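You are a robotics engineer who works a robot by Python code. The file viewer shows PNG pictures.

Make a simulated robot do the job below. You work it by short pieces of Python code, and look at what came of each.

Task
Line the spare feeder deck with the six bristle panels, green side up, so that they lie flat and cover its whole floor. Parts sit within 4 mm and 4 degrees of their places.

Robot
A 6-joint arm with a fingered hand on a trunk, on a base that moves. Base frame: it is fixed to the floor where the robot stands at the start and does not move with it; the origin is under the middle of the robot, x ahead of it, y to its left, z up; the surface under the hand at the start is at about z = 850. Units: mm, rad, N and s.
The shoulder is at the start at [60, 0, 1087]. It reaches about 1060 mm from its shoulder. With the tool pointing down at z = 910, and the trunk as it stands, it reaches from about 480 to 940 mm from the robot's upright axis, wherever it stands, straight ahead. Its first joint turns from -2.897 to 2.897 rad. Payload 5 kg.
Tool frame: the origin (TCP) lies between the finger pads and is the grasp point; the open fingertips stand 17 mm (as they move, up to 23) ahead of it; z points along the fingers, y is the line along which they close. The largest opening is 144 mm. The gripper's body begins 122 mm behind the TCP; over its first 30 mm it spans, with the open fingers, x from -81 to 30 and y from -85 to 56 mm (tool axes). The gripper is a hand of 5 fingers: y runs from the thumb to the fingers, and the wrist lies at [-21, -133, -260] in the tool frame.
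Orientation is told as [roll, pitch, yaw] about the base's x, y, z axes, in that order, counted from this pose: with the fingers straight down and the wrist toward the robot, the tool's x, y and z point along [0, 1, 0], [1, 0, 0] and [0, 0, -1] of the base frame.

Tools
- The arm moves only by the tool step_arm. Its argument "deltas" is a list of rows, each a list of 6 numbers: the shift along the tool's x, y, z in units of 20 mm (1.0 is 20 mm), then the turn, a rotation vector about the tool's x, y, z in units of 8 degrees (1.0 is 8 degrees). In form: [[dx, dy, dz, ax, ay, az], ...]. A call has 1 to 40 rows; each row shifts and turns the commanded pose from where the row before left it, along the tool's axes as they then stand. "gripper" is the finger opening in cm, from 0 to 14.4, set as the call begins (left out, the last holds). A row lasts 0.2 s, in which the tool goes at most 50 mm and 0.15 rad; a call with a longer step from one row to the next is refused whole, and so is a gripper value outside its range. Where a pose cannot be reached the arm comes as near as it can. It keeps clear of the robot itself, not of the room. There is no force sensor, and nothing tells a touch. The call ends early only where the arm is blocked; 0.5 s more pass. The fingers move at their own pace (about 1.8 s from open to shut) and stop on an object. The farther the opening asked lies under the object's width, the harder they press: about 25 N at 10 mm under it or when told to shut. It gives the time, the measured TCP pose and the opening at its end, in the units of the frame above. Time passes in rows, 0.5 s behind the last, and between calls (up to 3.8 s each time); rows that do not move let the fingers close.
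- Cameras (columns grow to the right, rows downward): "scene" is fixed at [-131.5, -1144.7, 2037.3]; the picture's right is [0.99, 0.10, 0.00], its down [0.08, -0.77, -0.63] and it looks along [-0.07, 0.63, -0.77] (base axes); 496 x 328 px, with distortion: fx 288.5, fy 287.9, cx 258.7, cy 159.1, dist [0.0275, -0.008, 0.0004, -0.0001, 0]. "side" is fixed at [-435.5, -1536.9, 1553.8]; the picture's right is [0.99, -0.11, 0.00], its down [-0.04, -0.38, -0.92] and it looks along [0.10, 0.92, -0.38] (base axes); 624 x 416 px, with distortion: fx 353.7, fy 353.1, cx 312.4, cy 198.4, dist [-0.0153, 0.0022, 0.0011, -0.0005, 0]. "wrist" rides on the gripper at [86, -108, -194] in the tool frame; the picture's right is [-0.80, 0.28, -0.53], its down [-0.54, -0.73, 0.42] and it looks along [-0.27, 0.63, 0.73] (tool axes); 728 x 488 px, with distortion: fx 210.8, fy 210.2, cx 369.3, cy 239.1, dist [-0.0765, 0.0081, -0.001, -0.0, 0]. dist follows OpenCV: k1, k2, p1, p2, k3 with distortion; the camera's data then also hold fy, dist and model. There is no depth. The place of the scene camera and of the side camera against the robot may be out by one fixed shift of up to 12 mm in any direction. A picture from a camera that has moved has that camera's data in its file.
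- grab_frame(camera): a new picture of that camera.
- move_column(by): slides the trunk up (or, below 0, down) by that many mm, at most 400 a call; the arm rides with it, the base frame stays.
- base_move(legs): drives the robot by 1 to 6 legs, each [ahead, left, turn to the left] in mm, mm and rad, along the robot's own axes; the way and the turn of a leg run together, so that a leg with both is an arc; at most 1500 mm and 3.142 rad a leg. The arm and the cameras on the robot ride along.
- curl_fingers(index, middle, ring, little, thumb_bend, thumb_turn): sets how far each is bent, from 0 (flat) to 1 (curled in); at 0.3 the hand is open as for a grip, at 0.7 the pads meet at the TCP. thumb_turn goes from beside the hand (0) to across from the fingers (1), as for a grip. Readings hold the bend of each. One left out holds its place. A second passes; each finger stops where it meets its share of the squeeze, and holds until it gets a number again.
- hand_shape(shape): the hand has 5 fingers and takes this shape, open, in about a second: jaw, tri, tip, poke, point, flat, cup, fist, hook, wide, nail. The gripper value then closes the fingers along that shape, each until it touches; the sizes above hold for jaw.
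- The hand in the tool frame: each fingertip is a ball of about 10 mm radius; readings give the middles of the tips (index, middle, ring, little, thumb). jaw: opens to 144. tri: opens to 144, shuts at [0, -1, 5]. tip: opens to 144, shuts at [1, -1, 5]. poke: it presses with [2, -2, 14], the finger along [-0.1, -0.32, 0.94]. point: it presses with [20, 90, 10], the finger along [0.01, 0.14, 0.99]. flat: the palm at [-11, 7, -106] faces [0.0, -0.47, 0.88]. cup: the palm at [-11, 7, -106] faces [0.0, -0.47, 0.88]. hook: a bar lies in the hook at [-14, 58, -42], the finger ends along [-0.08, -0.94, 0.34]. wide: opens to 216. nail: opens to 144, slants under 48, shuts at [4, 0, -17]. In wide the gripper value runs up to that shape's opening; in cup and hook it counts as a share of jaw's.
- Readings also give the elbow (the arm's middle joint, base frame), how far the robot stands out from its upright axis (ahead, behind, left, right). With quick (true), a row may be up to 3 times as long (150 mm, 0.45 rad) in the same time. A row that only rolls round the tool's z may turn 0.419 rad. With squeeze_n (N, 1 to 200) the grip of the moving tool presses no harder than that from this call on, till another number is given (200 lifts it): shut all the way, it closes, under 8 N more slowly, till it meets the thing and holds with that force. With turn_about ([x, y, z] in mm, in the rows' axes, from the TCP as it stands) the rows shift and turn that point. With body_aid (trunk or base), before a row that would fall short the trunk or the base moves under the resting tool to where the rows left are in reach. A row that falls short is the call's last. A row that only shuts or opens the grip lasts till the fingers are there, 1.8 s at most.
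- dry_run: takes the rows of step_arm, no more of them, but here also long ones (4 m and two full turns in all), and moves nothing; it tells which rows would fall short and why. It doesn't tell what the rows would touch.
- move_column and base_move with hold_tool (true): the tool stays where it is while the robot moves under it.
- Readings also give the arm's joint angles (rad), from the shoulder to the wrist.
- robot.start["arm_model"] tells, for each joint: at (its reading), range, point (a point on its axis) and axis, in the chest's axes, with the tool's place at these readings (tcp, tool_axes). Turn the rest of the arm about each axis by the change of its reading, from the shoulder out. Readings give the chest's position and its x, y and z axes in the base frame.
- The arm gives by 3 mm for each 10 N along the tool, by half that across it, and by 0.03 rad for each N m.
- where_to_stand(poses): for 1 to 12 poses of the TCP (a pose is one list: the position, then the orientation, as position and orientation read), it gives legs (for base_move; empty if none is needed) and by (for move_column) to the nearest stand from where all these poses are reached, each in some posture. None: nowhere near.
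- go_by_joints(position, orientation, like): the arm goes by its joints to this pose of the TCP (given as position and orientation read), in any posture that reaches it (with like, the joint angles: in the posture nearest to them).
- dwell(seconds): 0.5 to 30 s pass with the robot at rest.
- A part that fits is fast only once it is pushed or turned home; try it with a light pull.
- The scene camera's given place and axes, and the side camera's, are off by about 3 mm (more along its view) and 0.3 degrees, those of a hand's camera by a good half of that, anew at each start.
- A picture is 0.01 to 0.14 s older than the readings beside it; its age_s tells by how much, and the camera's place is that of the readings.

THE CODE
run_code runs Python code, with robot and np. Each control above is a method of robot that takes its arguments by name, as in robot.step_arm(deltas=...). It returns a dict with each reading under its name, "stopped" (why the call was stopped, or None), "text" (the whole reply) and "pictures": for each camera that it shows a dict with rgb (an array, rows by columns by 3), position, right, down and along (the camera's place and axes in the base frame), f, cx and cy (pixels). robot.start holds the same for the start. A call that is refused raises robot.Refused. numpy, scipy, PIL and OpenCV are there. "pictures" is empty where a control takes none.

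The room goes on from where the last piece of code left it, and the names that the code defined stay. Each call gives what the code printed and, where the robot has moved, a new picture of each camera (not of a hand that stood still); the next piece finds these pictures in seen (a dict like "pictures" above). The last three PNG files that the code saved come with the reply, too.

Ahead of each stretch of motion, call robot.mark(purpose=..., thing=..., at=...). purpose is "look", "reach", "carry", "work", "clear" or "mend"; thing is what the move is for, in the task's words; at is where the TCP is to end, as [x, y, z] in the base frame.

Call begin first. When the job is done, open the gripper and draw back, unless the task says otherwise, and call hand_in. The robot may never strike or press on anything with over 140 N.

Request:
begin()

```text
The code runs in /workdir/runs/start0.
clock: 0.0
position: [364.2, 353.1, 1107.7]
orientation: [-0.003, 0.001, 0.001]
finger_gap: 143.7
shape: jaw
bend: [0.3, 0.3, 0.3, 0.3, 0.3, 0.97]
fingertips: [[8.5, 80.9, 4.9], [-16.2, 82.2, 5.5], [-38.3, 83.8, 0.1], [-61.2, 79.3, -25.8], [0.5, -82.7, 2.9]]
joint angles: [-1.094, -0.204, 0.0, 2.047, -1.004, 1.257, 1.004]
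elbow: [44.9, -27.4, 1440.0]
trunk travel left (down, up): [-496.0, 94.0]
robot x, y, heading: [1.3, 3.1, 0.0]
stands out: [472.0, 319.0, 459.0, 319.0]
chest position: [0.1, 0.9, 1085.8]
chest axes: [[1.0, 0.0, -0.0001], [0.0, 1.0, -0.0011], [0.0001, 0.0011, 1.0]]
at 0 s; pictures: scene, wrist, side
```

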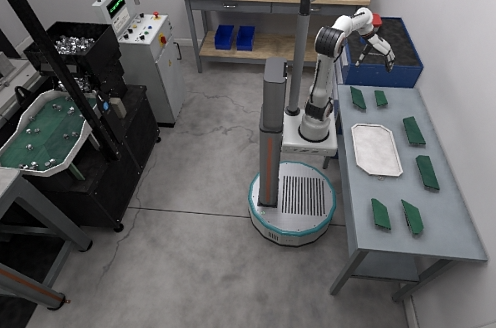

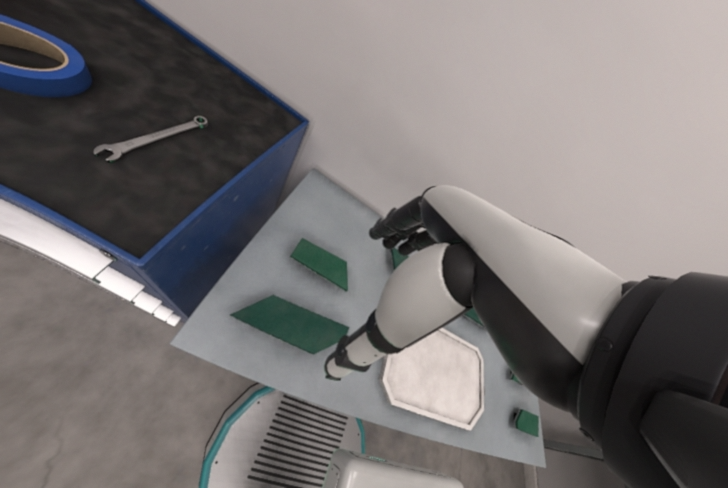

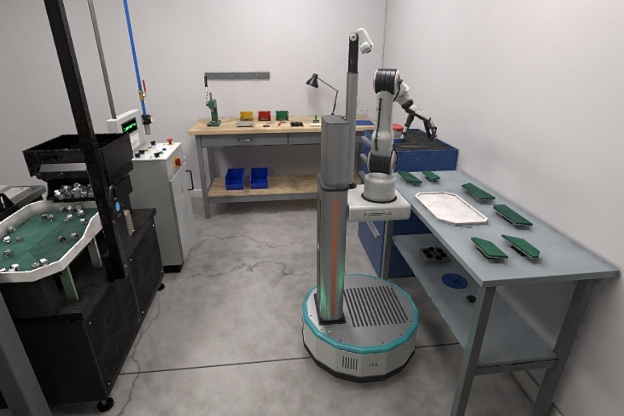

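```python
from PIL import Image
import cv2, json
st=robot.start
print(st.keys())
for k,v in st.items():
    if k not in('pictures','text'): print(k,v)
for k,p in st['pictures'].items():
    print(k,{a:b for a,b in p.items() if a!='rgb'})
def crop(p,box,s,name):
    im=Image.fromarray(p['rgb'] if isinstance(p,dict) else p).crop(box); im=im.resize((int(im.width*s),int(im.height*s)),Image.BICUBIC); im.save(name)
crop(st['pictures']['scene'],(320,60,496,280),5,'a.png')
crop(st['pictures']['side'],(380,150,624,310),5,'b.png')
crop(st['pictures']['wrist'],(160,150,600,488),2.6,'c.png')
```

```text
dict_keys(['stopped', 'text', 'clock', 'position', 'orientation', 'finger_gap', 'shape', 'bend', 'fingertips', 'joint angles', 'elbow', 'trunk travel left (down, up)', 'robot x, y, heading', 'stands out', 'chest position', 'chest axes', 'pictures', 'arm_model'])
stopped None
clock 0.0
position [364.2, 353.1, 1107.7]
orientation [-0.003, 0.001, 0.001]
finger_gap 143.7
shape jaw
bend [0.3, 0.3, 0.3, 0.3, 0.3, 0.97]
fingertips [[8.5, 80.9, 4.9], [-16.2, 82.2, 5.5], [-38.3, 83.8, 0.1], [-61.2, 79.3, -25.8], [0.5, -82.7, 2.9]]
joint angles [-1.094, -0.204, 0.0, 2.047, -1.004, 1.257, 1.004]
elbow [44.9, -27.4, 1440.0]
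trunk travel left (down, up) [-496.0, 94.0]
robot x, y, heading [1.3, 3.1, 0.0]
stands out [472.0, 319.0, 459.0, 319.0]
chest position [0.1, 0.9, 1085.8]
chest axes [[1.0, 0.0, -0.0001], [0.0, 1.0, -0.0011], [0.0001, 0.0011, 1.0]]
arm_model {'at': [-1.09415, -0.20368, 0.0, 2.04779, -1.00391, 1.25681, 1.00287], 'range': [[-2.86234, 2.86234], [-1.46608, 2.05949], [0.0, 0.0], [0.03491, 2.56563], [-2.86234, 2.86234], [-2.86234, 2.86234], [-3.00197, 3.00197]], 'point': [[59.9, -1.0, -171.4], [59.9, -1.2, 0.2], [50.0, -20.4, 104.2], [44.6, -31.1, 354.6], [107.5, 90.6, 356.9], [230.7, 329.4, 281.9], [272.8, 329.5, 226.0]], 'axis': [[0.0001, 0.0011, -1.0], [-0.8886, 0.4588, 0.0004], [0.0, 0.0, 0.0], [-0.8886, 0.4588, 0.0004], [0.4418, 0.8559, -0.269], [-0.2826, 0.4669, -0.8379], [0.6014, 0.0014, -0.799]], 'slides': [False, False, False, False, False, False, False], 'tcp': [363.9, 351.1, 21.6], 'tool_axes': [[-0.0003, 1.0, 0.0015], [1.0, 0.0003, -0.0006], [-0.0006, 0.0015, -1.0]]}
scene {'position': array([ -131.5, -1144.7,  2037.3]), 'right': array([0.9946, 0.1041, 0.    ]), 'down': array([ 0.0806, -0.77  , -0.6329]), 'along': array([-0.0659,  0.6295, -0.7742]), 'f': 288.5, 'cx': 258.7, 'cy': 159.1, 'fy': 287.9, 'dist': array([ 0.0275, -0.008 ,  0.0004, -0.0001,  0.    ]), 'model': 'radial', 'age_s': 0.024}
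wrist {'position': array([ 255.3,  439.2, 1302.9]), 'right': array([ 0.285 , -0.7948,  0.5358]), 'down': array([-0.7254, -0.5442, -0.4214]), 'along': array([ 0.6265, -0.2685, -0.7317]), 'f': 210.8, 'cx': 369.3, 'cy': 239.1, 'fy': 210.2, 'dist': array([-0.0765,  0.0081, -0.001 , -0.    ,  0.    ]), 'model': 'radial', 'age_s': 0.029}
side {'position': array([ -435.5, -1536.9,  1553.8]), 'right': array([ 0.9941, -0.1087,  0.    ]), 'down': array([-0.0417, -0.3813, -0.9235]), 'along': array([ 0.1004,  0.9181, -0.3835]), 'f': 353.7, 'cx': 312.4, 'cy': 198.4, 'fy': 353.1, 'dist': array([-0.0153,  0.0022,  0.0011, -0.0005,  0.    ]), 'model': 'radial', 'age_s': 0.02}
at 0 s; pictures: a.png, b.png, c.png
```

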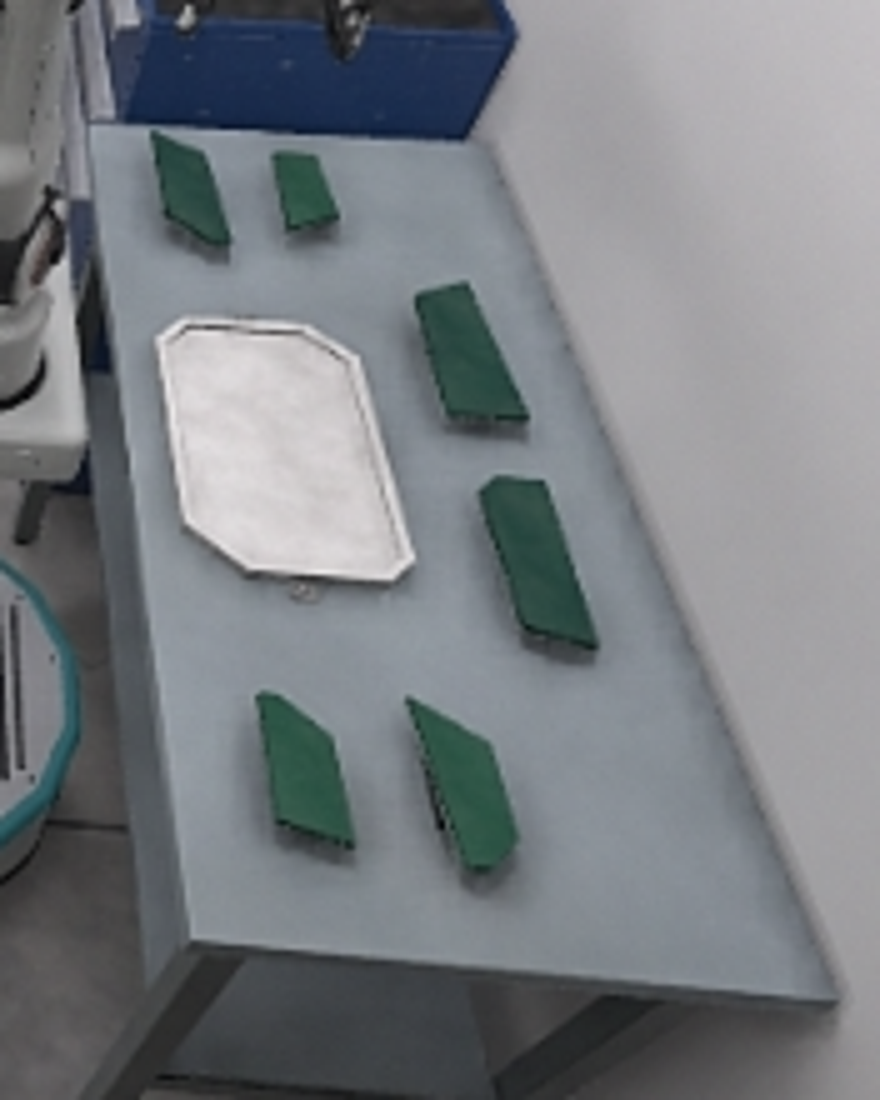

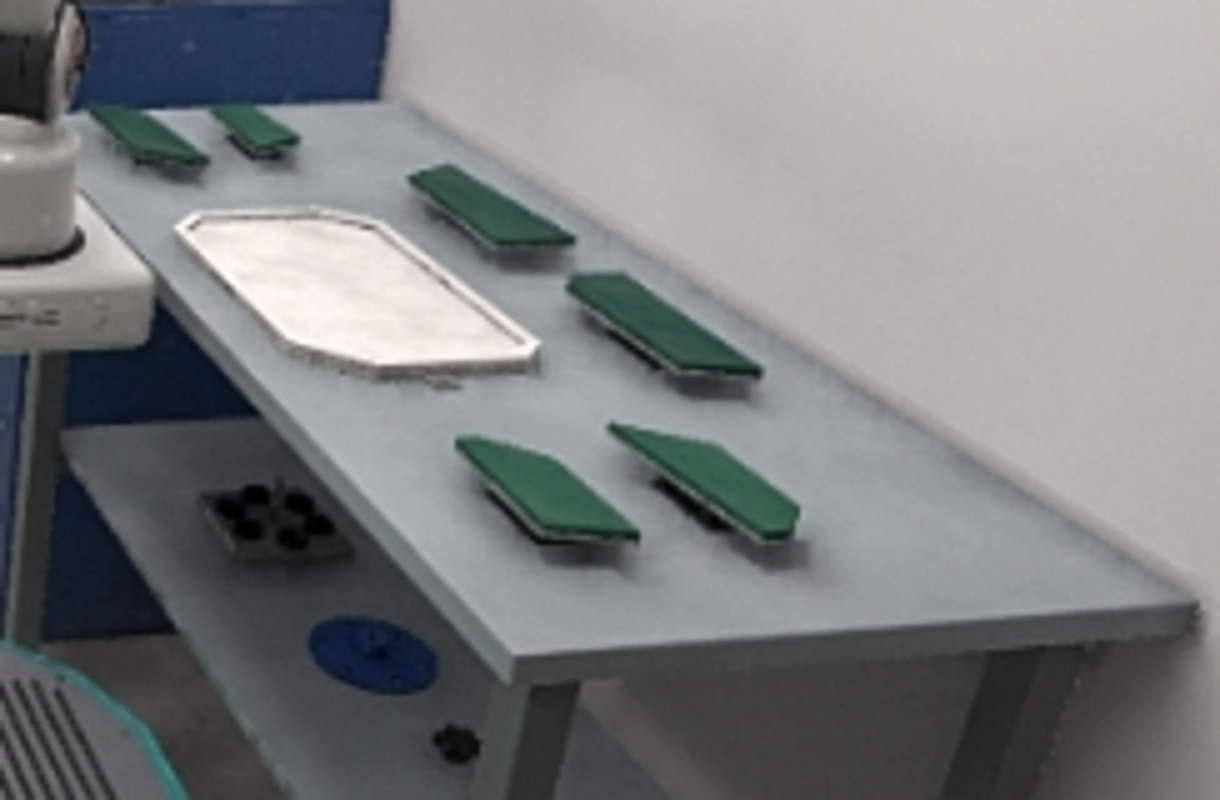

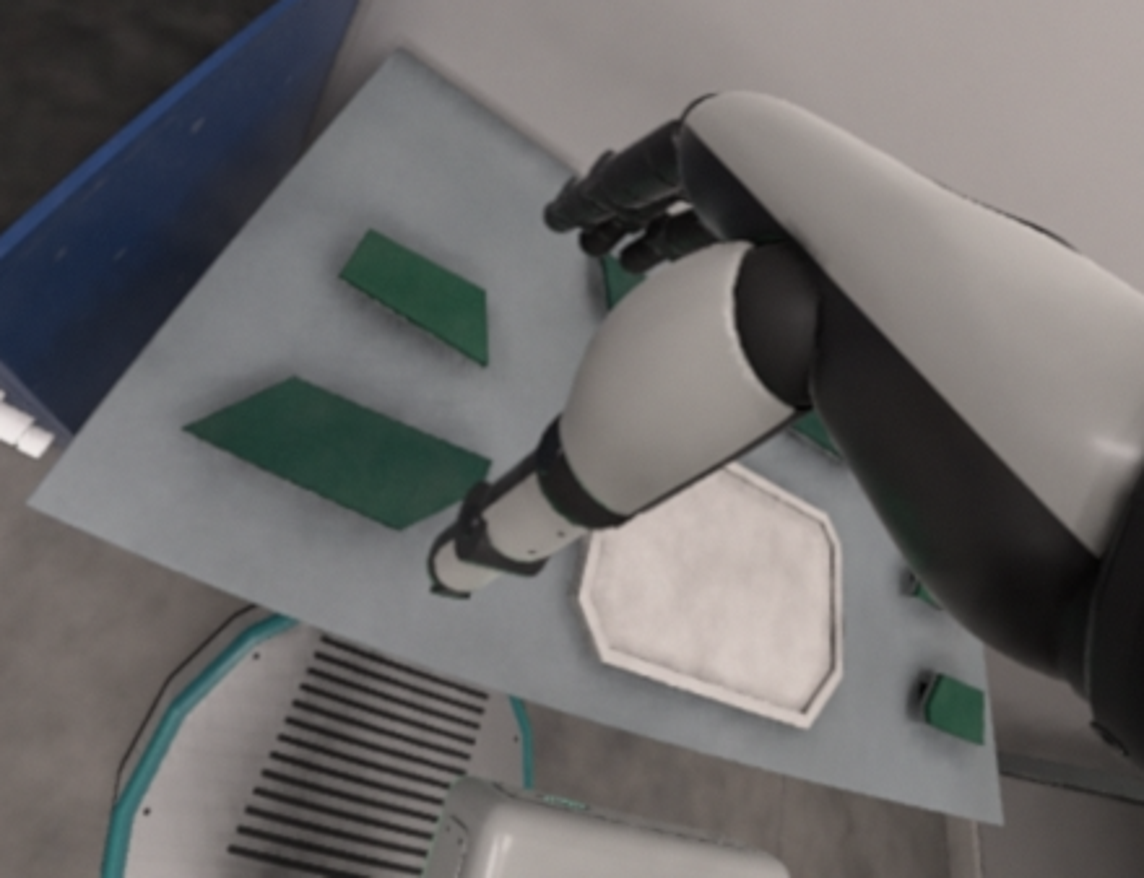

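```python
def camRK(p):
    R=np.array([p['right'],p['down'],p['along']],float)
    U,_,Vt=np.linalg.svd(R); R=U@Vt
    K=np.array([[p['f'],0,p['cx']],[0,p['fy'],p['cy']],[0,0,1.]])
    return R,K
def proj(p,X):
    R,K=camRK(p); X=np.asarray(X,float); sh=X.shape[:-1]
    c=(X.reshape(-1,3)-p['position'])@R.T
    x=c[:,0]/c[:,2]; y=c[:,1]/c[:,2]; k1,k2,p1,p2,k3=p['dist']; r2=x*x+y*y
    d=1+k1*r2+k2*r2**2+k3*r2**3
    xd=x*d+2*p1*x*y+p2*(r2+2*x*x); yd=y*d+p1*(r2+2*y*y)+2*p2*x*y
    uv=np.stack([K[0,0]*xd+K[0,2],K[1,1]*yd+K[1,2]],-1)
    uv[(c[:,2]<=1)|(r2>9)]=-1e4
    return uv.reshape(*sh,2)
def ray(p,uv):
    R,K=camRK(p); uv=np.asarray(uv,float).reshape(-1,1,2)
    n=cv2.undistortPointsIter(uv,K,np.array(p['dist'],float),None,None,(3,100,1e-9)).reshape(-1,2)
    d=np.c_[n,np.ones(len(n))]@R
    return d/np.linalg.norm(d,axis=1)[:,None]
def back(p,uv,z):
    d=ray(p,uv); t=(z-p['position'][2])/d[:,2]
    return p['position']+d*t[:,None]
def tri(ps,uvs):
    A=np.zeros((3,3));b=np.zeros(3)
    for p,uv in zip(ps,uvs):
        d=ray(p,uv)[0]; M=np.eye(3)-np.outer(d,d); A+=M; b+=M@p['position']
    X=np.linalg.solve(A,b)
    return X,[np.round(proj(p,X)-uv,1) for p,uv in zip(ps,uvs)]
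def avg(cam,n=8):
    fs=[robot.grab_frame(camera=cam) for i in range(n)]
    ps=[f['pictures'][cam] for f in fs]
    p=dict(ps[-1]); p['rgbf']=np.mean([q['rgb'].astype(np.float32) for q in ps],0); p['rgb']=np.clip(p['rgbf']+.5,0,255).astype(np.uint8)
    p['sd']=np.std([q['rgb'].astype(np.float32) for q in ps],0).mean()
    return p
def ortho(p,z,x0,x1,y0,y1,s=1.0,grid=50):
    # picture: up = +x, left = +y
    xs=np.arange(x1,x0,-1/s); ys=np.arange(y1,y0,-1/s)
    X,Y=np.meshgrid(xs,ys,indexing='ij')
    uv=proj(p,np.stack([X,Y,np.full_like(X,z)],-1)).astype(np.float32)
    im=cv2.remap(p['rgb'],uv[...,0],uv[...,1],cv2.INTER_CUBIC)
    if grid:
        for x in range(int(np.ceil(x0/grid))*grid,int(x1),grid):
            r=int((x1-x)*s); cv2.line(im,(0,r),(8,r),(255,0,0),1); cv2.putText(im,str(x),(10,r+4),0,0.4,(255,255,0),1)
            for y in range(int(np.ceil(y0/grid))*grid,int(y1),grid):
                c=int((y1-y)*s); cv2.circle(im,(c,r),1,(255,0,0),-1)
        for y in range(int(np.ceil(y0/grid))*grid,int(y1),grid):
            c=int((y1-y)*s); cv2.line(im,(c,0),(c,8),(255,0,0),1); cv2.putText(im,str(y),(c-14,20),0,0.4,(255,255,0),1)
    return im
S0=avg('scene');D0=avg('side');W0=avg('wrist')
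print(S0['sd'],D0['sd'],W0['sd'],robot.grab_frame(camera='scene').get('clock'))
# table corners
print(tri([S0,D0],[(320+190/5-.5,60+940/5-.5),(380+515/5-.5,150+657/5-.5)]))
print(tri([S0,D0],[(320+838/5-.5,60+1000/5-.5),(380+1197/5-.5,150+603/5-.5)]))
print(tri([S0,W0],[(320+92/5-.5,60+125/5-.5),(160+28/2.6-.5,150+503/2.6-.5)]))
print(tri([S0,W0],[(320+152/5-.5,60+131/5-.5),(160+183/2.6-.5,150+428/2.6-.5)]))
print(tri([S0,W0],[(320+190/5-.5,60+940/5-.5),(160+1001/2.6-.5,150+823/2.6-.5)]))
for p,n in((S0,'a'),(D0,'b'),(W0,'c')):
    Image.fromarray(ortho(p,875,200,900,-850,550,1.0)).save(n+'.png')
```

```text
0.6912617 0.76946807 2.8367078 None
(array([ 237.89383251, -616.13977465,  843.63640723]), [array([0.6, 0.5]), array([-1. , -0.3])])
(array([ 760.06500047, -608.47984325,  841.667606  ]), [array([0.9, 0.6]), array([-1.3, -0.2])])
(array([232.19489274, 517.79859153, 851.20914761]), [array([0.6, 0.2]), array([-2.5,  2. ])])
(array([301.0588844 , 466.22664456, 885.1987959 ]), [array([1. , 0.1]), array([-3.1,  3.3])])
(array([ 240.69209537, -615.85315251,  847.1179854 ]), [array([1.5, 0.2]), array([-0.3,  2. ])])
at 0 s; pictures: a.png, b.png, c.png
```

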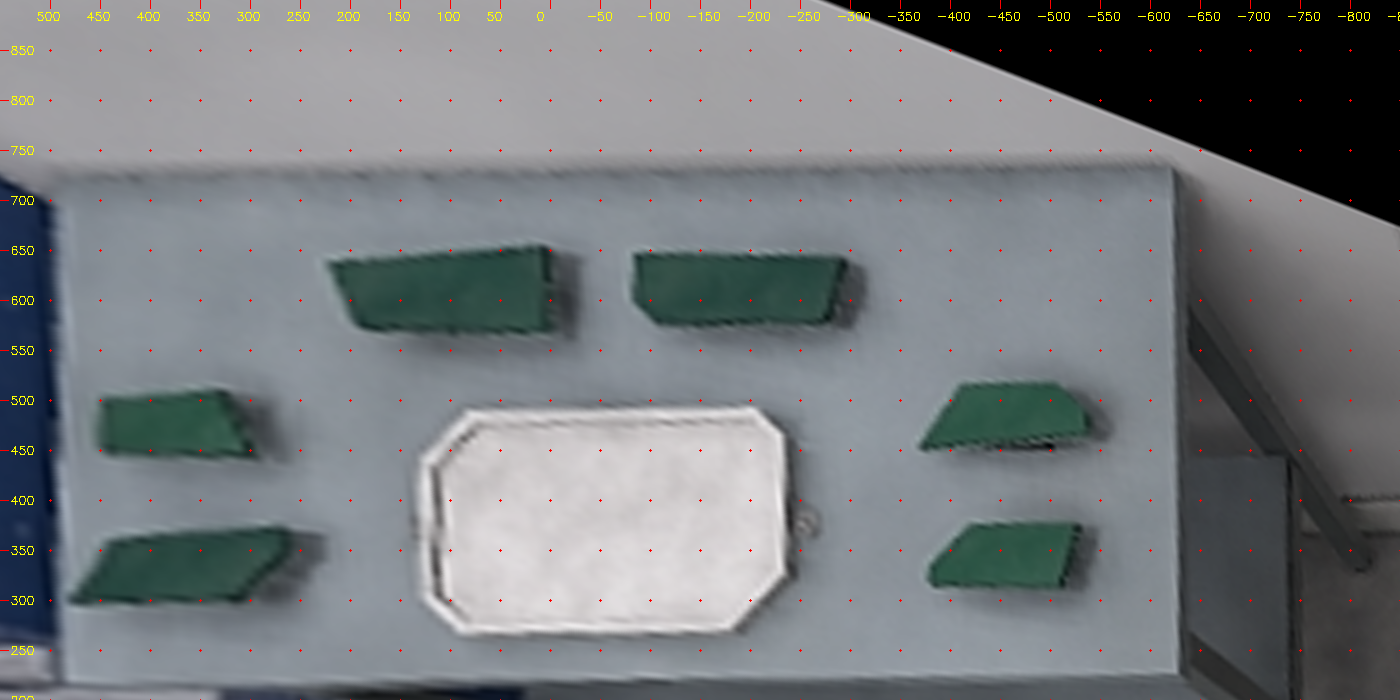

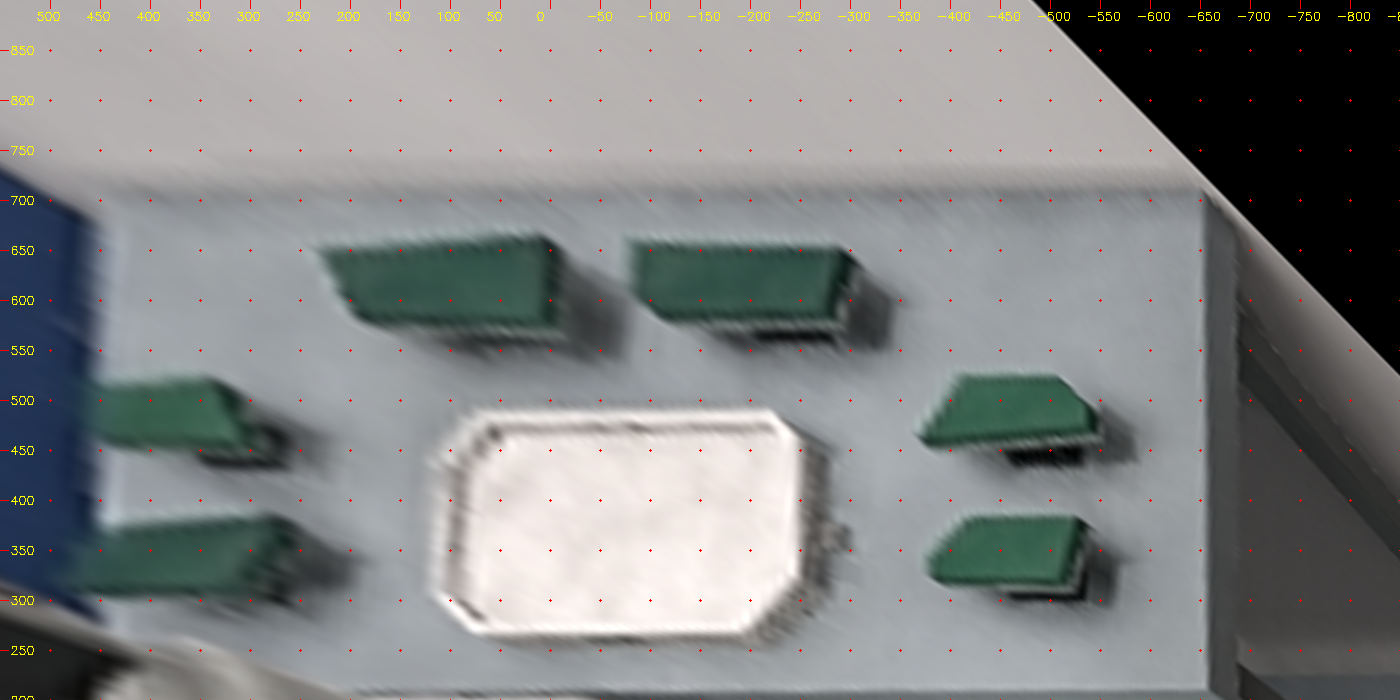

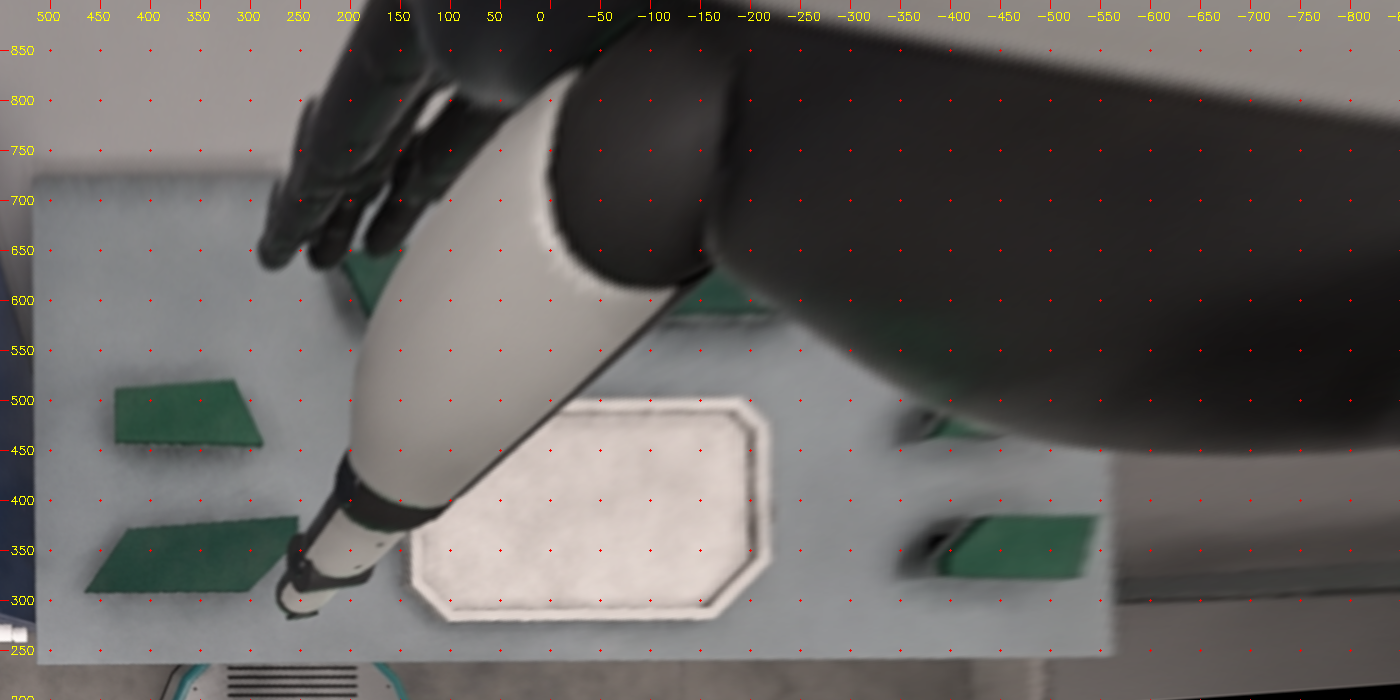

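```python
S0=avg('scene',16);D0=avg('side',16);W0=avg('wrist',24)
crop(W0,(370,310,500,440),8,'a.png')
crop(W0,(220,225,360,365),8,'b.png')
Image.fromarray(np.vstack([ortho(S0,862,250,530,-280,170,2.5),ortho(W0,862,250,530,-280,170,2.5)])).save('c.png')
```

```text
at 0 s; pictures: a.png, b.png, c.png
```

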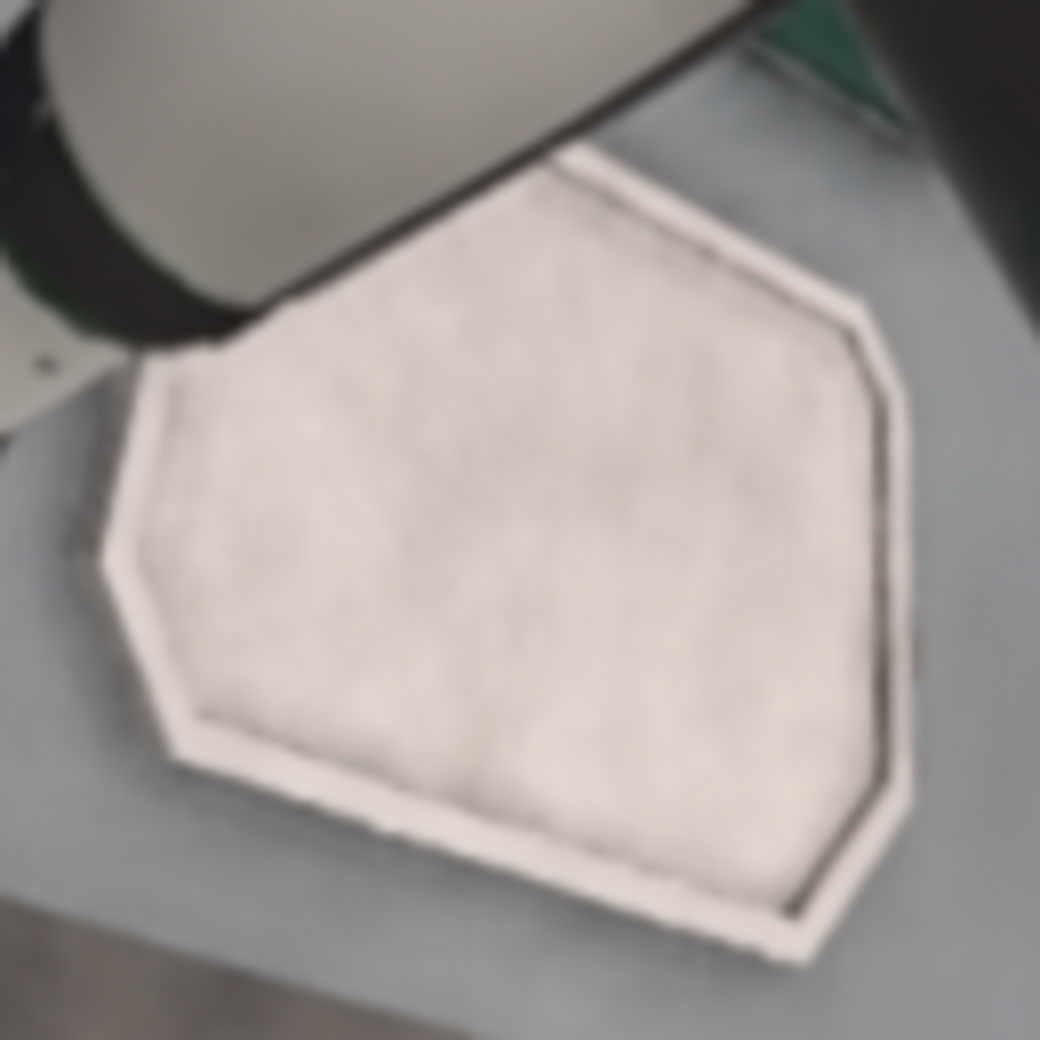

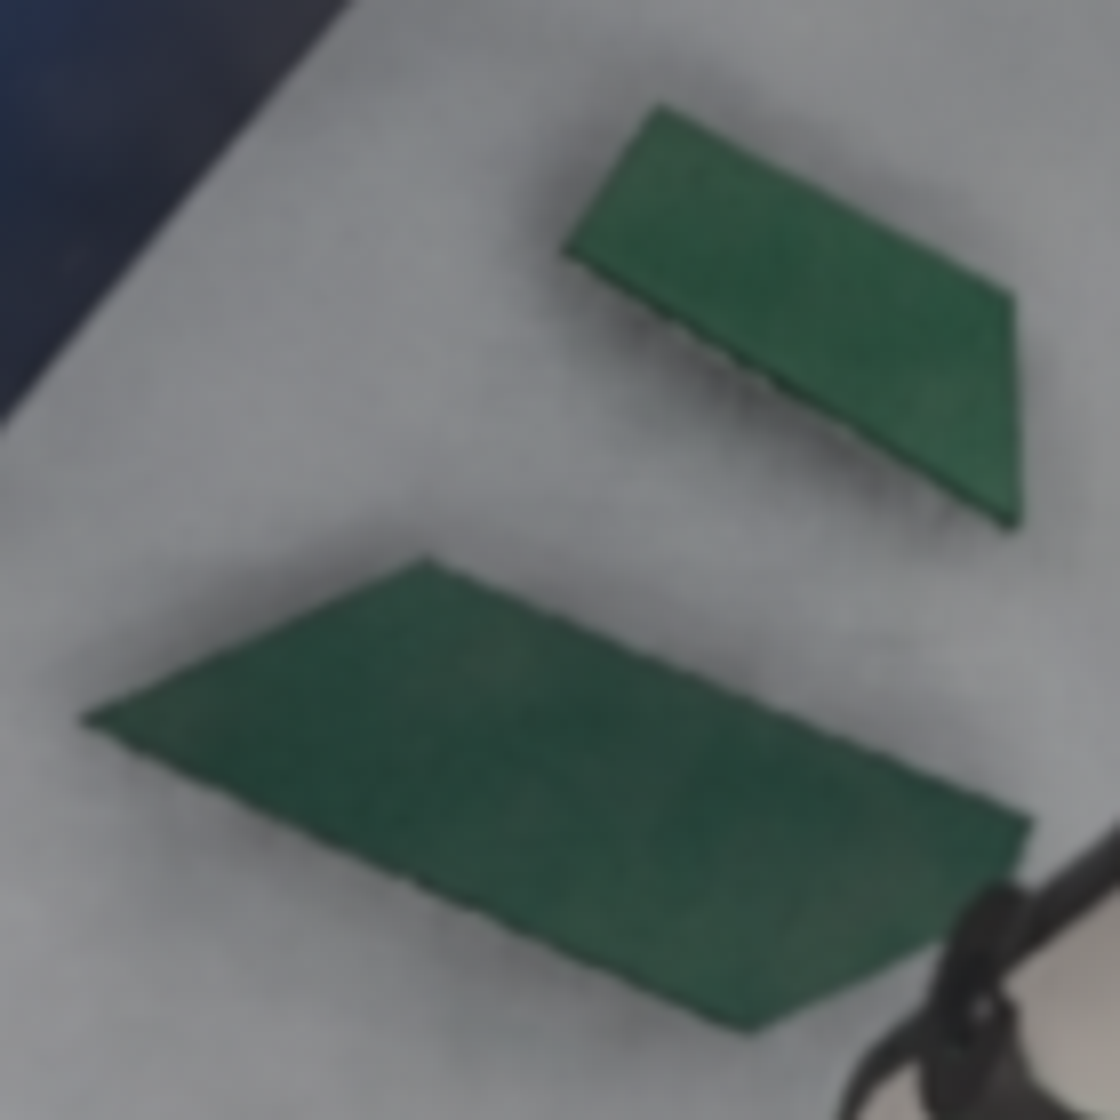

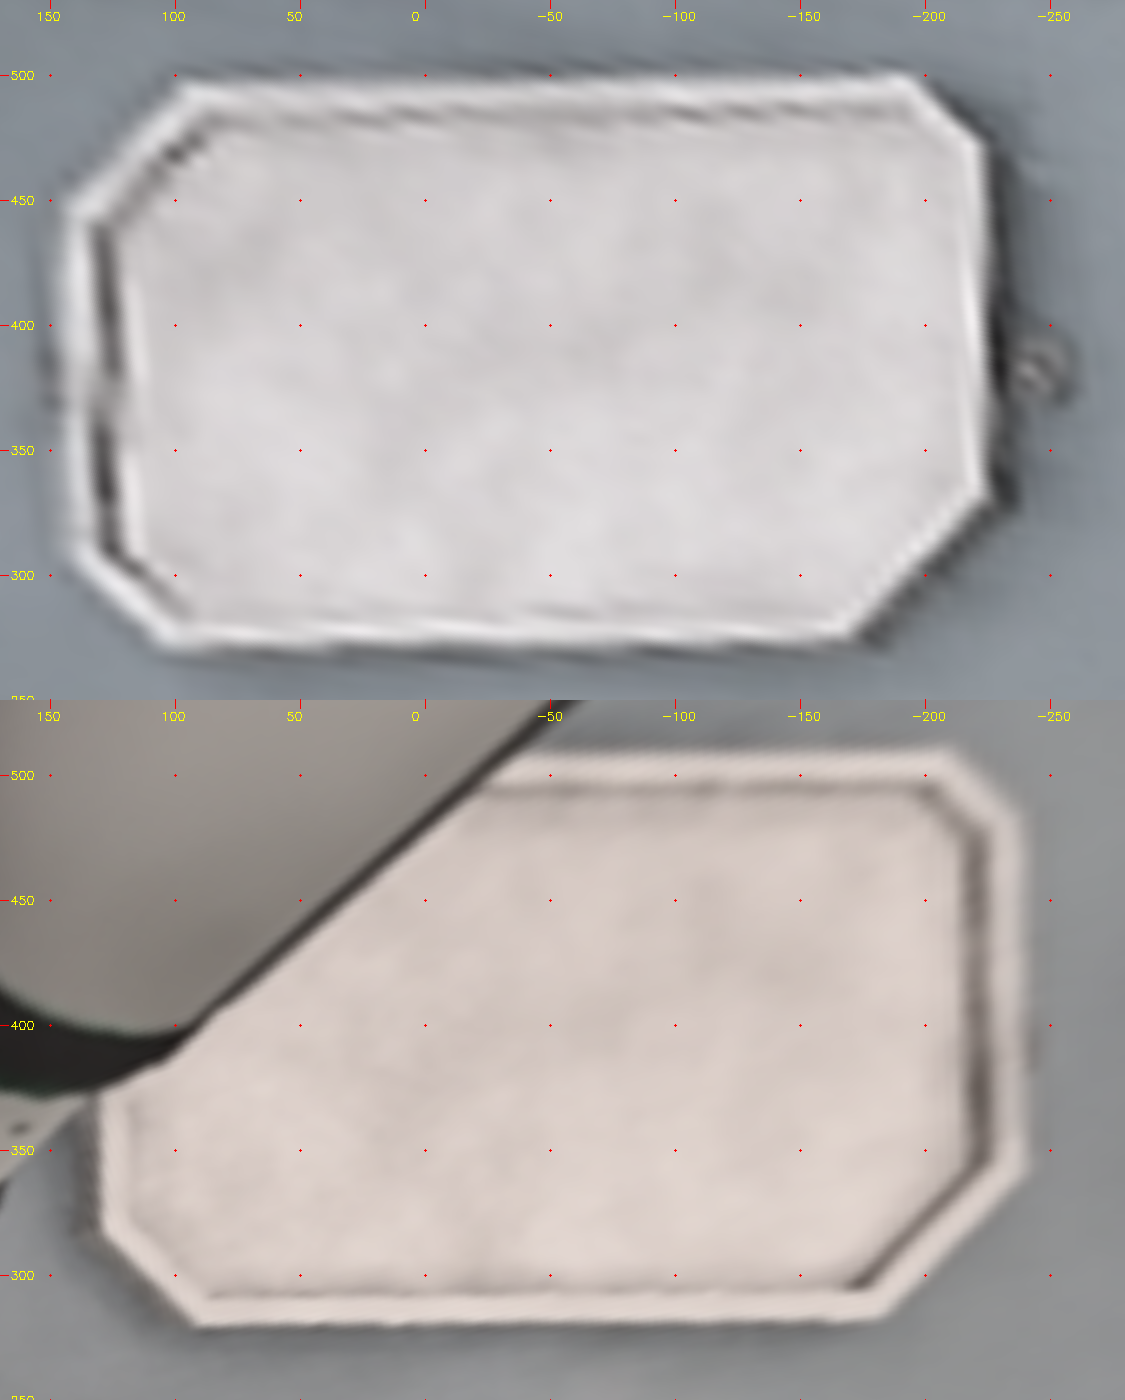

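```python
from scipy.optimize import least_squares
from scipy.ndimage import map_coordinates, gaussian_filter
from scipy.spatial.transform import Rotation as Rot
from scipy.spatial import ConvexHull
def green(p):
    f=p.get('rgbf',p['rgb']).astype(np.float32)
    return f[...,1]-0.65*f[...,0]-0.35*f[...,2]
from scipy.special import erf
def softpoly(uv,pts,sig):
    # soft mask of convex polygon
    a=0.5*np.sum(uv[:,0]*np.roll(uv[:,1],-1)-uv[:,1]*np.roll(uv[:,0],-1)); s=np.sign(a)
    m=np.ones(len(pts))
    for i in range(len(uv)):
        e=uv[(i+1)%len(uv)]-uv[i]; L=np.linalg.norm(e)
        if L<1e-6: continue
        n=s*np.array([-e[1],e[0]])/L
        m*=0.5*(1+erf(((pts-uv[i])@n)/(sig*1.4142)))
    return m
def render_masks(p,V,z,tg,box,ss=4,sig=0.8):
    x0,y0,x1,y1=box
    gx,gy=np.meshgrid((np.arange((x1-x0)*ss)+.5)/ss-.5+x0,(np.arange((y1-y0)*ss)+.5)/ss-.5+y0)
    pts=np.c_[gx.ravel(),gy.ravel()]
    t=proj(p,np.c_[V,np.full(len(V),z)]); b=proj(p,np.c_[V,np.full(len(V),z-tg)])
    al=np.vstack([t,b]); h=al[ConvexHull(al).vertices]
    out=[]
    for u in (t,h):
        m=softpoly(u,pts,0.15).reshape(gx.shape)
        m=gaussian_filter(m,sig*ss).reshape(y1-y0,ss,x1-x0,ss).mean((1,3)); out.append(m)
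    return out[0],out[1]-out[0]
P0={'A':[(640,222),(655,5),(570,0),(572,192)],
'B':[(647,-85),(645,-297),(578,-278),(577,-107),(602,-84)],
'C':[(502,447),(510,325),(443,292),(448,450)],
'D':[(360,440),(373,262),(348,260),(300,308),(298,478)],
'E':[(517,-410),(517,-507),(488,-537),(465,-537),(452,-370)],
'F':[(377,-420),(377,-530),(315,-513),(315,-380),(333,-380)]}
def fitpanel(p,V0,z,tg=6,pad=4):
    V0=np.array(V0,float); uv=proj(p,np.c_[V0,np.full(len(V0),z)])
    box=(int(uv[:,0].min())-pad,int(uv[:,1].min())-pad,int(uv[:,0].max())+pad+1,int(uv[:,1].max())+pad+2)
    g=green(p)[box[1]:box[3],box[0]:box[2]]
    def res(x):
        a,b=render_masks(p,x[:-1].reshape(-1,2),z,tg,box,sig=x[-1])
        A=np.c_[(a+0.7*b).ravel(),np.ones(a.size)]
        c=np.linalg.lstsq(A,g.ravel(),rcond=None)[0]
        return np.r_[A@c-g.ravel(),(x[:-1]-V0.ravel())*0.05]
    r=least_squares(res,np.r_[V0.ravel(),0.8],diff_step=None,x_scale=np.r_[np.ones(V0.size),0.1],max_nfev=30)
    return r.x[:-1].reshape(-1,2),r.x[-1],np.sqrt(np.mean(r.fun**2))
def descr(V):
    e=np.roll(V,-1,0)-V
    return 'len',np.round(np.linalg.norm(e,axis=1),1),'ang',np.round(np.degrees(np.arctan2(e[:,1],e[:,0])),1)
PS={};PD={}
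for k in P0:
    PS[k],s,r=fitpanel(S0,P0[k],878); print(k,'scene',np.round(PS[k],1).tolist(),round(s,2),round(r,2),*descr(PS[k]))
    PD[k],s,r=fitpanel(D0,P0[k],878); print(k,'side ',np.round(PD[k],1).tolist(),round(s,2),round(r,2),*descr(PD[k]))
V,s,r=fitpanel(W0,[(511,435),(520,316),(455,289),(458,435)],878);print('C wrist',np.round(V,1).tolist(),s,r,*descr(V))
```

```text
A scene [[636.3, 220.9], [652.8, 5.9], [567.5, 2.3], [573.4, 191.0]] 1.08 0.7 len [215.6  85.3 188.8  69.7] ang [ -85.6 -177.6   88.2   25.4]
A side  [[645.8, 219.5], [662.7, 2.7], [572.4, -1.1], [581.8, 198.0]] 1.48 1.61 len [217.5  90.4 199.3  67.5] ang [ -85.5 -177.6   87.3   18.6]
B scene [[646.1, -86.9], [641.7, -291.2], [578.8, -274.4], [577.5, -106.3], [594.6, -86.3]] 1.05 0.56 len [204.4  65.1 168.   26.3  51.6] ang [-91.2 165.   90.4  49.6  -0.6]
B side  [[653.8, -85.5], [648.4, -296.9], [583.6, -275.4], [582.4, -108.7], [601.2, -89.6]] 1.27 1.47 len [211.5  68.3 166.7  26.8  52.8] ang [-91.5 161.7  90.4  45.5   4.4]
C scene [[498.5, 443.5], [509.2, 329.9], [445.5, 299.4], [448.3, 447.2]] 1.09 0.6 len [114.1  70.6 147.8  50.4] ang [ -84.6 -154.4   88.9   -4.2]
C side  [[507.8, 448.9], [519.6, 333.1], [456.2, 300.0], [458.0, 446.5]] 0.99 2.68 len [116.3  71.6 146.6  49.9] ang [ -84.2 -152.4   89.3    2.7]
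D scene [[359.9, 434.6], [372.9, 264.4], [349.6, 264.5], [300.4, 317.1], [297.5, 476.2]] 1.1 0.69 len [170.7  23.3  72.1 159.1  75. ] ang [-85.6 179.8 133.1  91.  -33.7]
D side  [[367.1, 442.1], [382.4, 269.6], [365.4, 268.0], [307.8, 312.4], [308.5, 479.5]] 1.17 1.95 len [173.2  17.1  72.7 167.1  69.5] ang [ -84.9 -174.9  142.4   89.8  -32.6]
E scene [[514.8, -413.7], [516.2, -506.8], [489.7, -535.2], [466.7, -536.3], [452.5, -370.2]] 1.05 0.42 len [ 93.2  38.8  23.  166.8  76. ] ang [ -89.1 -133.  -177.2   94.9  -35. ]
E side  [[519.3, -418.4], [519.2, -511.6], [493.4, -537.5], [470.8, -537.9], [458.6, -376.5]] 0.91 5.69 len [ 93.2  36.6  22.6 161.8  73.7] ang [ -90.1 -134.8 -179.1   94.3  -34.6]
F scene [[374.6, -422.6], [376.0, -526.0], [313.2, -507.8], [315.8, -380.0], [333.6, -380.2]] 1.08 0.48 len [103.4  65.4 127.8  17.9  59. ] ang [-89.2 163.9  88.8  -0.4 -46. ]
F side  [[378.7, -425.6], [380.0, -527.0], [318.3, -509.8], [319.7, -386.8], [338.4, -383.4]] 1.01 3.42 len [101.4  64.1 123.   19.   58.4] ang [-89.3 164.4  89.3  10.3 -46.3]
C wrist [[508.7, 434.7], [519.1, 317.6], [454.5, 287.0], [458.7, 434.5]] 1.2722131887713863 0.7867462352673572 len [117.5  71.5 147.6  50. ] ang [ -84.9 -154.6   88.4    0.2]
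at 0 s; pictures: none, as the robot has not moved
```

```python
am=st['arm_model']; Q0=np.array(am['at']); PT=np.array(am['point']); AX=np.array(am['axis']); RG=np.array(am['range'])
R0=np.array([[0,1,0],[1,0,0],[0,0,-1.]]).T
TA=np.array(am['tool_axes']).T; U,_,Vt=np.linalg.svd(TA); TA=U@Vt
def Rof(o): return Rot.from_euler('xyz',o).as_matrix()@R0
def oof(R): return Rot.from_matrix(R@R0.T).as_euler('xyz')
JI=[0,1,3,4,5,6]
def fk(q):
    R=np.eye(3);t=np.zeros(3)
    for i in JI:
        Ri=Rot.from_rotvec(AX[i]/np.linalg.norm(AX[i])*(q[i]-Q0[i])).as_matrix()
        t=t+R@(PT[i]-Ri@PT[i]); R=R@Ri
    return R@np.array(am['tcp'])+t,R@TA
def ik(p,R,q0,chest):
    def res(x):
        q=np.zeros(7);q[JI]=x; a,b=fk(q)
        return np.r_[a+chest-p,300*Rot.from_matrix(b@R.T).as_rotvec()]
    r=least_squares(res,np.array(q0)[JI],method='lm'); q=np.zeros(7);q[JI]=r.x
    return q,np.linalg.norm(r.fun)
def path_ik(poses,q0,chest):
    q=q0;out=[]
    for p,R in poses:
        q,e=ik(p,R,q,chest); out.append((q,e))
    return out
def lin(p0,y0,p1,y1,n=12):
    return [(np.array(p0)+(np.array(p1)-np.array(p0))*t,Rof([0,0,y0+(y1-y0)*t])) for t in np.linspace(0,1,n)]
picks={'A':(618,100),'B':(620,-185),'C':(485,368),'D':(345,355),'E':(492,-460),'F':(352,-458)}
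places={'A':((392,15),1),'B':((460,-120),1),'C':((398,-155),1),'D':((328,-105),0),'E':((322,50),1),'F':((462,45),0)}
for bx,by in((-160,0),(-160,-50),(-180,0)):
  chest=np.array([bx,by,1085.8]); print('base',bx,by)
  for k in picks:
    p0=np.r_[picks[k],890.]; p1=np.r_[places[k][0],880.]
    q,e=path_ik(lin(st['position'],0,p0,0),Q0,chest)[-1]
    print(k,'pick',np.round(q,2),round(e,1))
    for y in ([np.pi,-np.pi] if places[k][1] else [0]):
        o=path_ik(lin(p0,0,p1,y,16),q,chest); qs=np.array([a for a,b in o])
        viol=np.max(np.maximum(RG[:,0]-qs,qs-RG[:,1])[:,JI])
        print('    yaw',round(y,2),np.round(o[-1][0],2),'err',round(max(b for a,b in o),1),'viol',round(viol,2),'min j6',np.round(np.abs(qs[:,5]).min(),2))
```

```text
base -160 0
A pick [-0.14  0.6   0.    1.58 -0.36  0.37  0.26] 0.0
    yaw 3.14 [-0.06  0.71  0.    1.43 -0.64  2.02 -3.76] err 0.0 viol 0.76 min j6 0.35
    yaw -3.14 [-0.06  0.71  0.    1.43 -0.64  2.02  2.52] err 0.0 viol -0.48 min j6 0.37
B pick [ 0.34  0.68  0.    1.45  0.36  0.5  -0.85] 0.0
    yaw 3.14 [ 0.14  0.93  0.    1.04 -0.91  2.27 -4.1 ] err 0.0 viol 1.1 min j6 0.5
    yaw -3.14 [ 0.14  0.93  0.    1.04 -0.91  2.27  2.19] err 0.0 viol -0.59 min j6 0.37
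C pick [-0.66  0.55  0.    1.66 -0.97  0.62  1.13] 0.0
    yaw 3.14 [ 0.21  0.76  0.    1.34 -0.82  2.06 -4.01] err 0.0 viol 1.01 min j6 0.23
    yaw -3.14 [ 0.21  0.76  0.    1.34 -0.82  2.06  2.27] err 0.0 viol -0.73 min j6 0.62
D pick [-0.82  0.3   0.    2.06 -1.18  0.63  1.49] 0.0
    yaw 0 [ 0.4  -0.01  0.    2.49  1.28  0.28 -1.74] err 0.0 viol -0.02 min j6 0.02
E pick [ 0.81  0.8   0.    1.25  0.47  0.87 -1.48] 0.0
    yaw 3.14 [-0.13  0.55  0.    1.71 -0.51  1.86 -3.63] err 0.0 viol 0.63 min j6 0.87
    yaw -3.14 [-0.13  0.55  0.    1.71 -0.51  1.86  2.65] err 0.0 viol -0.35 min j6 0.25
F pick [ 0.98  0.56  0.    1.65  0.63  0.85 -1.8 ] 0.0
    yaw 0 [-0.06  0.25  0.    2.16 -0.42  0.11  0.41] err 0.0 viol -0.36 min j6 0.1
base -160 -50
A pick [-0.22  0.62  0.    1.55 -0.49  0.42  0.43] 0.0
    yaw 3.14 [-0.14  0.72  0.    1.41 -0.59  2.03 -3.7 ] err 0.0 viol 0.7 min j6 0.35
    yaw -3.14 [-0.14  0.72  0.    1.41 -0.59  2.03  2.58] err 0.0 viol -0.42 min j6 0.42
B pick [ 0.26  0.64  0.    1.51  0.31  0.44 -0.71] 0.0
    yaw 3.14 [ 0.07  0.91  0.    1.07 -0.86  2.26 -4.02] err 0.0 viol 1.02 min j6 0.44
    yaw -3.14 [ 0.07  0.91  0.    1.07 -0.86  2.26  2.27] err 0.0 viol -0.61 min j6 0.35
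C pick [-0.72  0.63  0.    1.54 -0.96  0.7   1.11] 0.0
    yaw 3.14 [ 0.13  0.74  0.    1.38 -0.76  2.04 -3.94] err 0.0 viol 0.93 min j6 0.28
    yaw -3.14 [ 0.13  0.74  0.    1.38 -0.76  2.04  2.35] err 0.0 viol -0.66 min j6 0.7
D pick [-0.89  0.38  0.    1.94 -1.14  0.71  1.46] 0.0
    yaw 0 [ 0.25 -0.05  0.    2.53 -1.7  -0.17  1.59] err 0.0 viol -0.02 min j6 0.04
E pick [ 0.75  0.7   0.    1.42  0.54  0.76 -1.46] 0.0
    yaw 3.14 [-0.22  0.57  0.    1.67 -0.46  1.86 -3.56] err 0.0 viol 0.56 min j6 0.76
    yaw -3.14 [-0.22  0.57  0.    1.67 -0.46  1.86  2.72] err 0.0 viol -0.28 min j6 0.23
F pick [ 0.93  0.47  0.    1.8   0.7   0.77 -1.81] 0.0
    yaw 0 [-0.17  0.26  0.    2.14 -0.85  0.17  0.9 ] err 0.0 viol -0.33 min j6 0.09
base -180 0
A pick [-0.13  0.65  0.    1.5  -0.34  0.41  0.22] 0.0
    yaw 3.14 [-0.06  0.76  0.    1.34 -0.67  2.08 -3.79] err 0.0 viol 0.79 min j6 0.39
    yaw -3.14 [-0.06  0.76  0.    1.34 -0.67  2.08  2.49] err 0.0 viol -0.51 min j6 0.41
B pick [ 0.33  0.73  0.    1.36  0.31  0.54 -0.8 ] 0.0
    yaw 3.14 [ 0.14  1.01  0.    0.9  -0.98  2.38 -4.17] err 0.0 viol 1.17 min j6 0.54
    yaw -3.14 [ 0.14  1.01  0.    0.9  -0.98  2.38  2.11] err 0.0 viol -0.48 min j6 0.41
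C pick [-0.64  0.59  0.    1.6  -0.93  0.62  1.07] 0.0
    yaw 3.14 [ 0.2   0.82  0.    1.25 -0.85  2.12 -4.05] err 0.0 viol 1.05 min j6 0.25
    yaw -3.14 [ 0.2   0.82  0.    1.25 -0.85  2.12  2.23] err 0.0 viol -0.74 min j6 0.62
D pick [-0.79  0.33  0.    2.02 -1.16  0.62  1.45] 0.0
    yaw 0 [ 0.38  0.04  0.    2.43  1.25  0.27 -1.69] err 0.0 viol -0.08 min j6 0.03
E pick [ 0.79  0.84  0.    1.17  0.44  0.88 -1.43] 0.0
    yaw 3.14 [-0.13  0.59  0.    1.63 -0.53  1.9  -3.65] err 0.0 viol 0.65 min j6 0.88
    yaw -3.14 [-0.13  0.59  0.    1.63 -0.53  1.9   2.63] err 0.0 viol -0.37 min j6 0.28
F pick [ 0.95  0.59  0.    1.6   0.61  0.84 -1.75] 0.0
    yaw 0 [-0.06  0.3   0.    2.09 -0.34  0.13  0.32] err 0.0 viol -0.42 min j6 0.12
at 0 s; pictures: none, as the robot has not moved
```

```python
import time
order='DFEBAC'
def evalstand(bx,by,dz,verbose=False):
  chest=np.array([bx,by,1085.8+dz]); q=Q0; cur=(np.array(st['position']),0.); allq=[];err=0
  for k in order:
    p0=np.r_[picks[k],890.]; p1=np.r_[places[k][0],880.]; y=-np.pi*places[k][1]; up=np.array([0,0,70.])
    ps=lin(cur[0],cur[1],p0+up,0,7)+lin(p0+up,0,p0,0,2)+lin(p0+up,0,p1+up,y,7)+lin(p1+up,y,p1,y,2)
    o=path_ik(ps,q,chest); q=o[-1][0]; cur=(p1+up,y); allq+=[a for a,b in o]; err=max(err,max(b for a,b in o))
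    if verbose: print(k,np.round(o[8][0],2),np.round(o[-1][0],2))
  a=np.array(allq); return np.round(a.min(0)[JI],2),np.round(a.max(0)[JI],2),round(err,1)
t=time.time()
for bx,by,dz in((-160,0,-100),(-160,0,-160),(-160,-50,-130),(-130,-50,-160),(-180,-50,-100)):
    print(bx,by,dz,*evalstand(bx,by,dz))
print(time.time()-t)
crop(D0,(290,20,470,260),5,'a.png')
```

```text
-160 0 -100 [ -0.82  -0.38   0.85 -26.8    0.39 -25.12] [ 0.98  0.85  2.4   0.47 28.27  2.51] 8.9
-160 0 -160 [ -0.82  -0.42   0.79 -89.72   0.56 -86.7 ] [ 0.98  0.8   2.31  0.34 91.11  2.38] 33.3
-160 -50 -130 [  -0.89   -0.41    0.81   -1.92 -260.75   -1.58] [  0.93   0.81   2.39 262.01   3.14 264.94] 19.4
-130 -50 -160 [  -0.94   -0.52    0.93   -1.92 -260.75   -1.61] [  0.98   0.69   2.41 262.02   3.14 264.94] 19.9
-180 -50 -100 [  -0.86   -0.33    0.71   -1.92 -260.75   -1.58] [  0.9    0.91   2.39 262.01   3.14 264.94] 16.9
14.100926399230957
at 0 s; pictures: a.png
```

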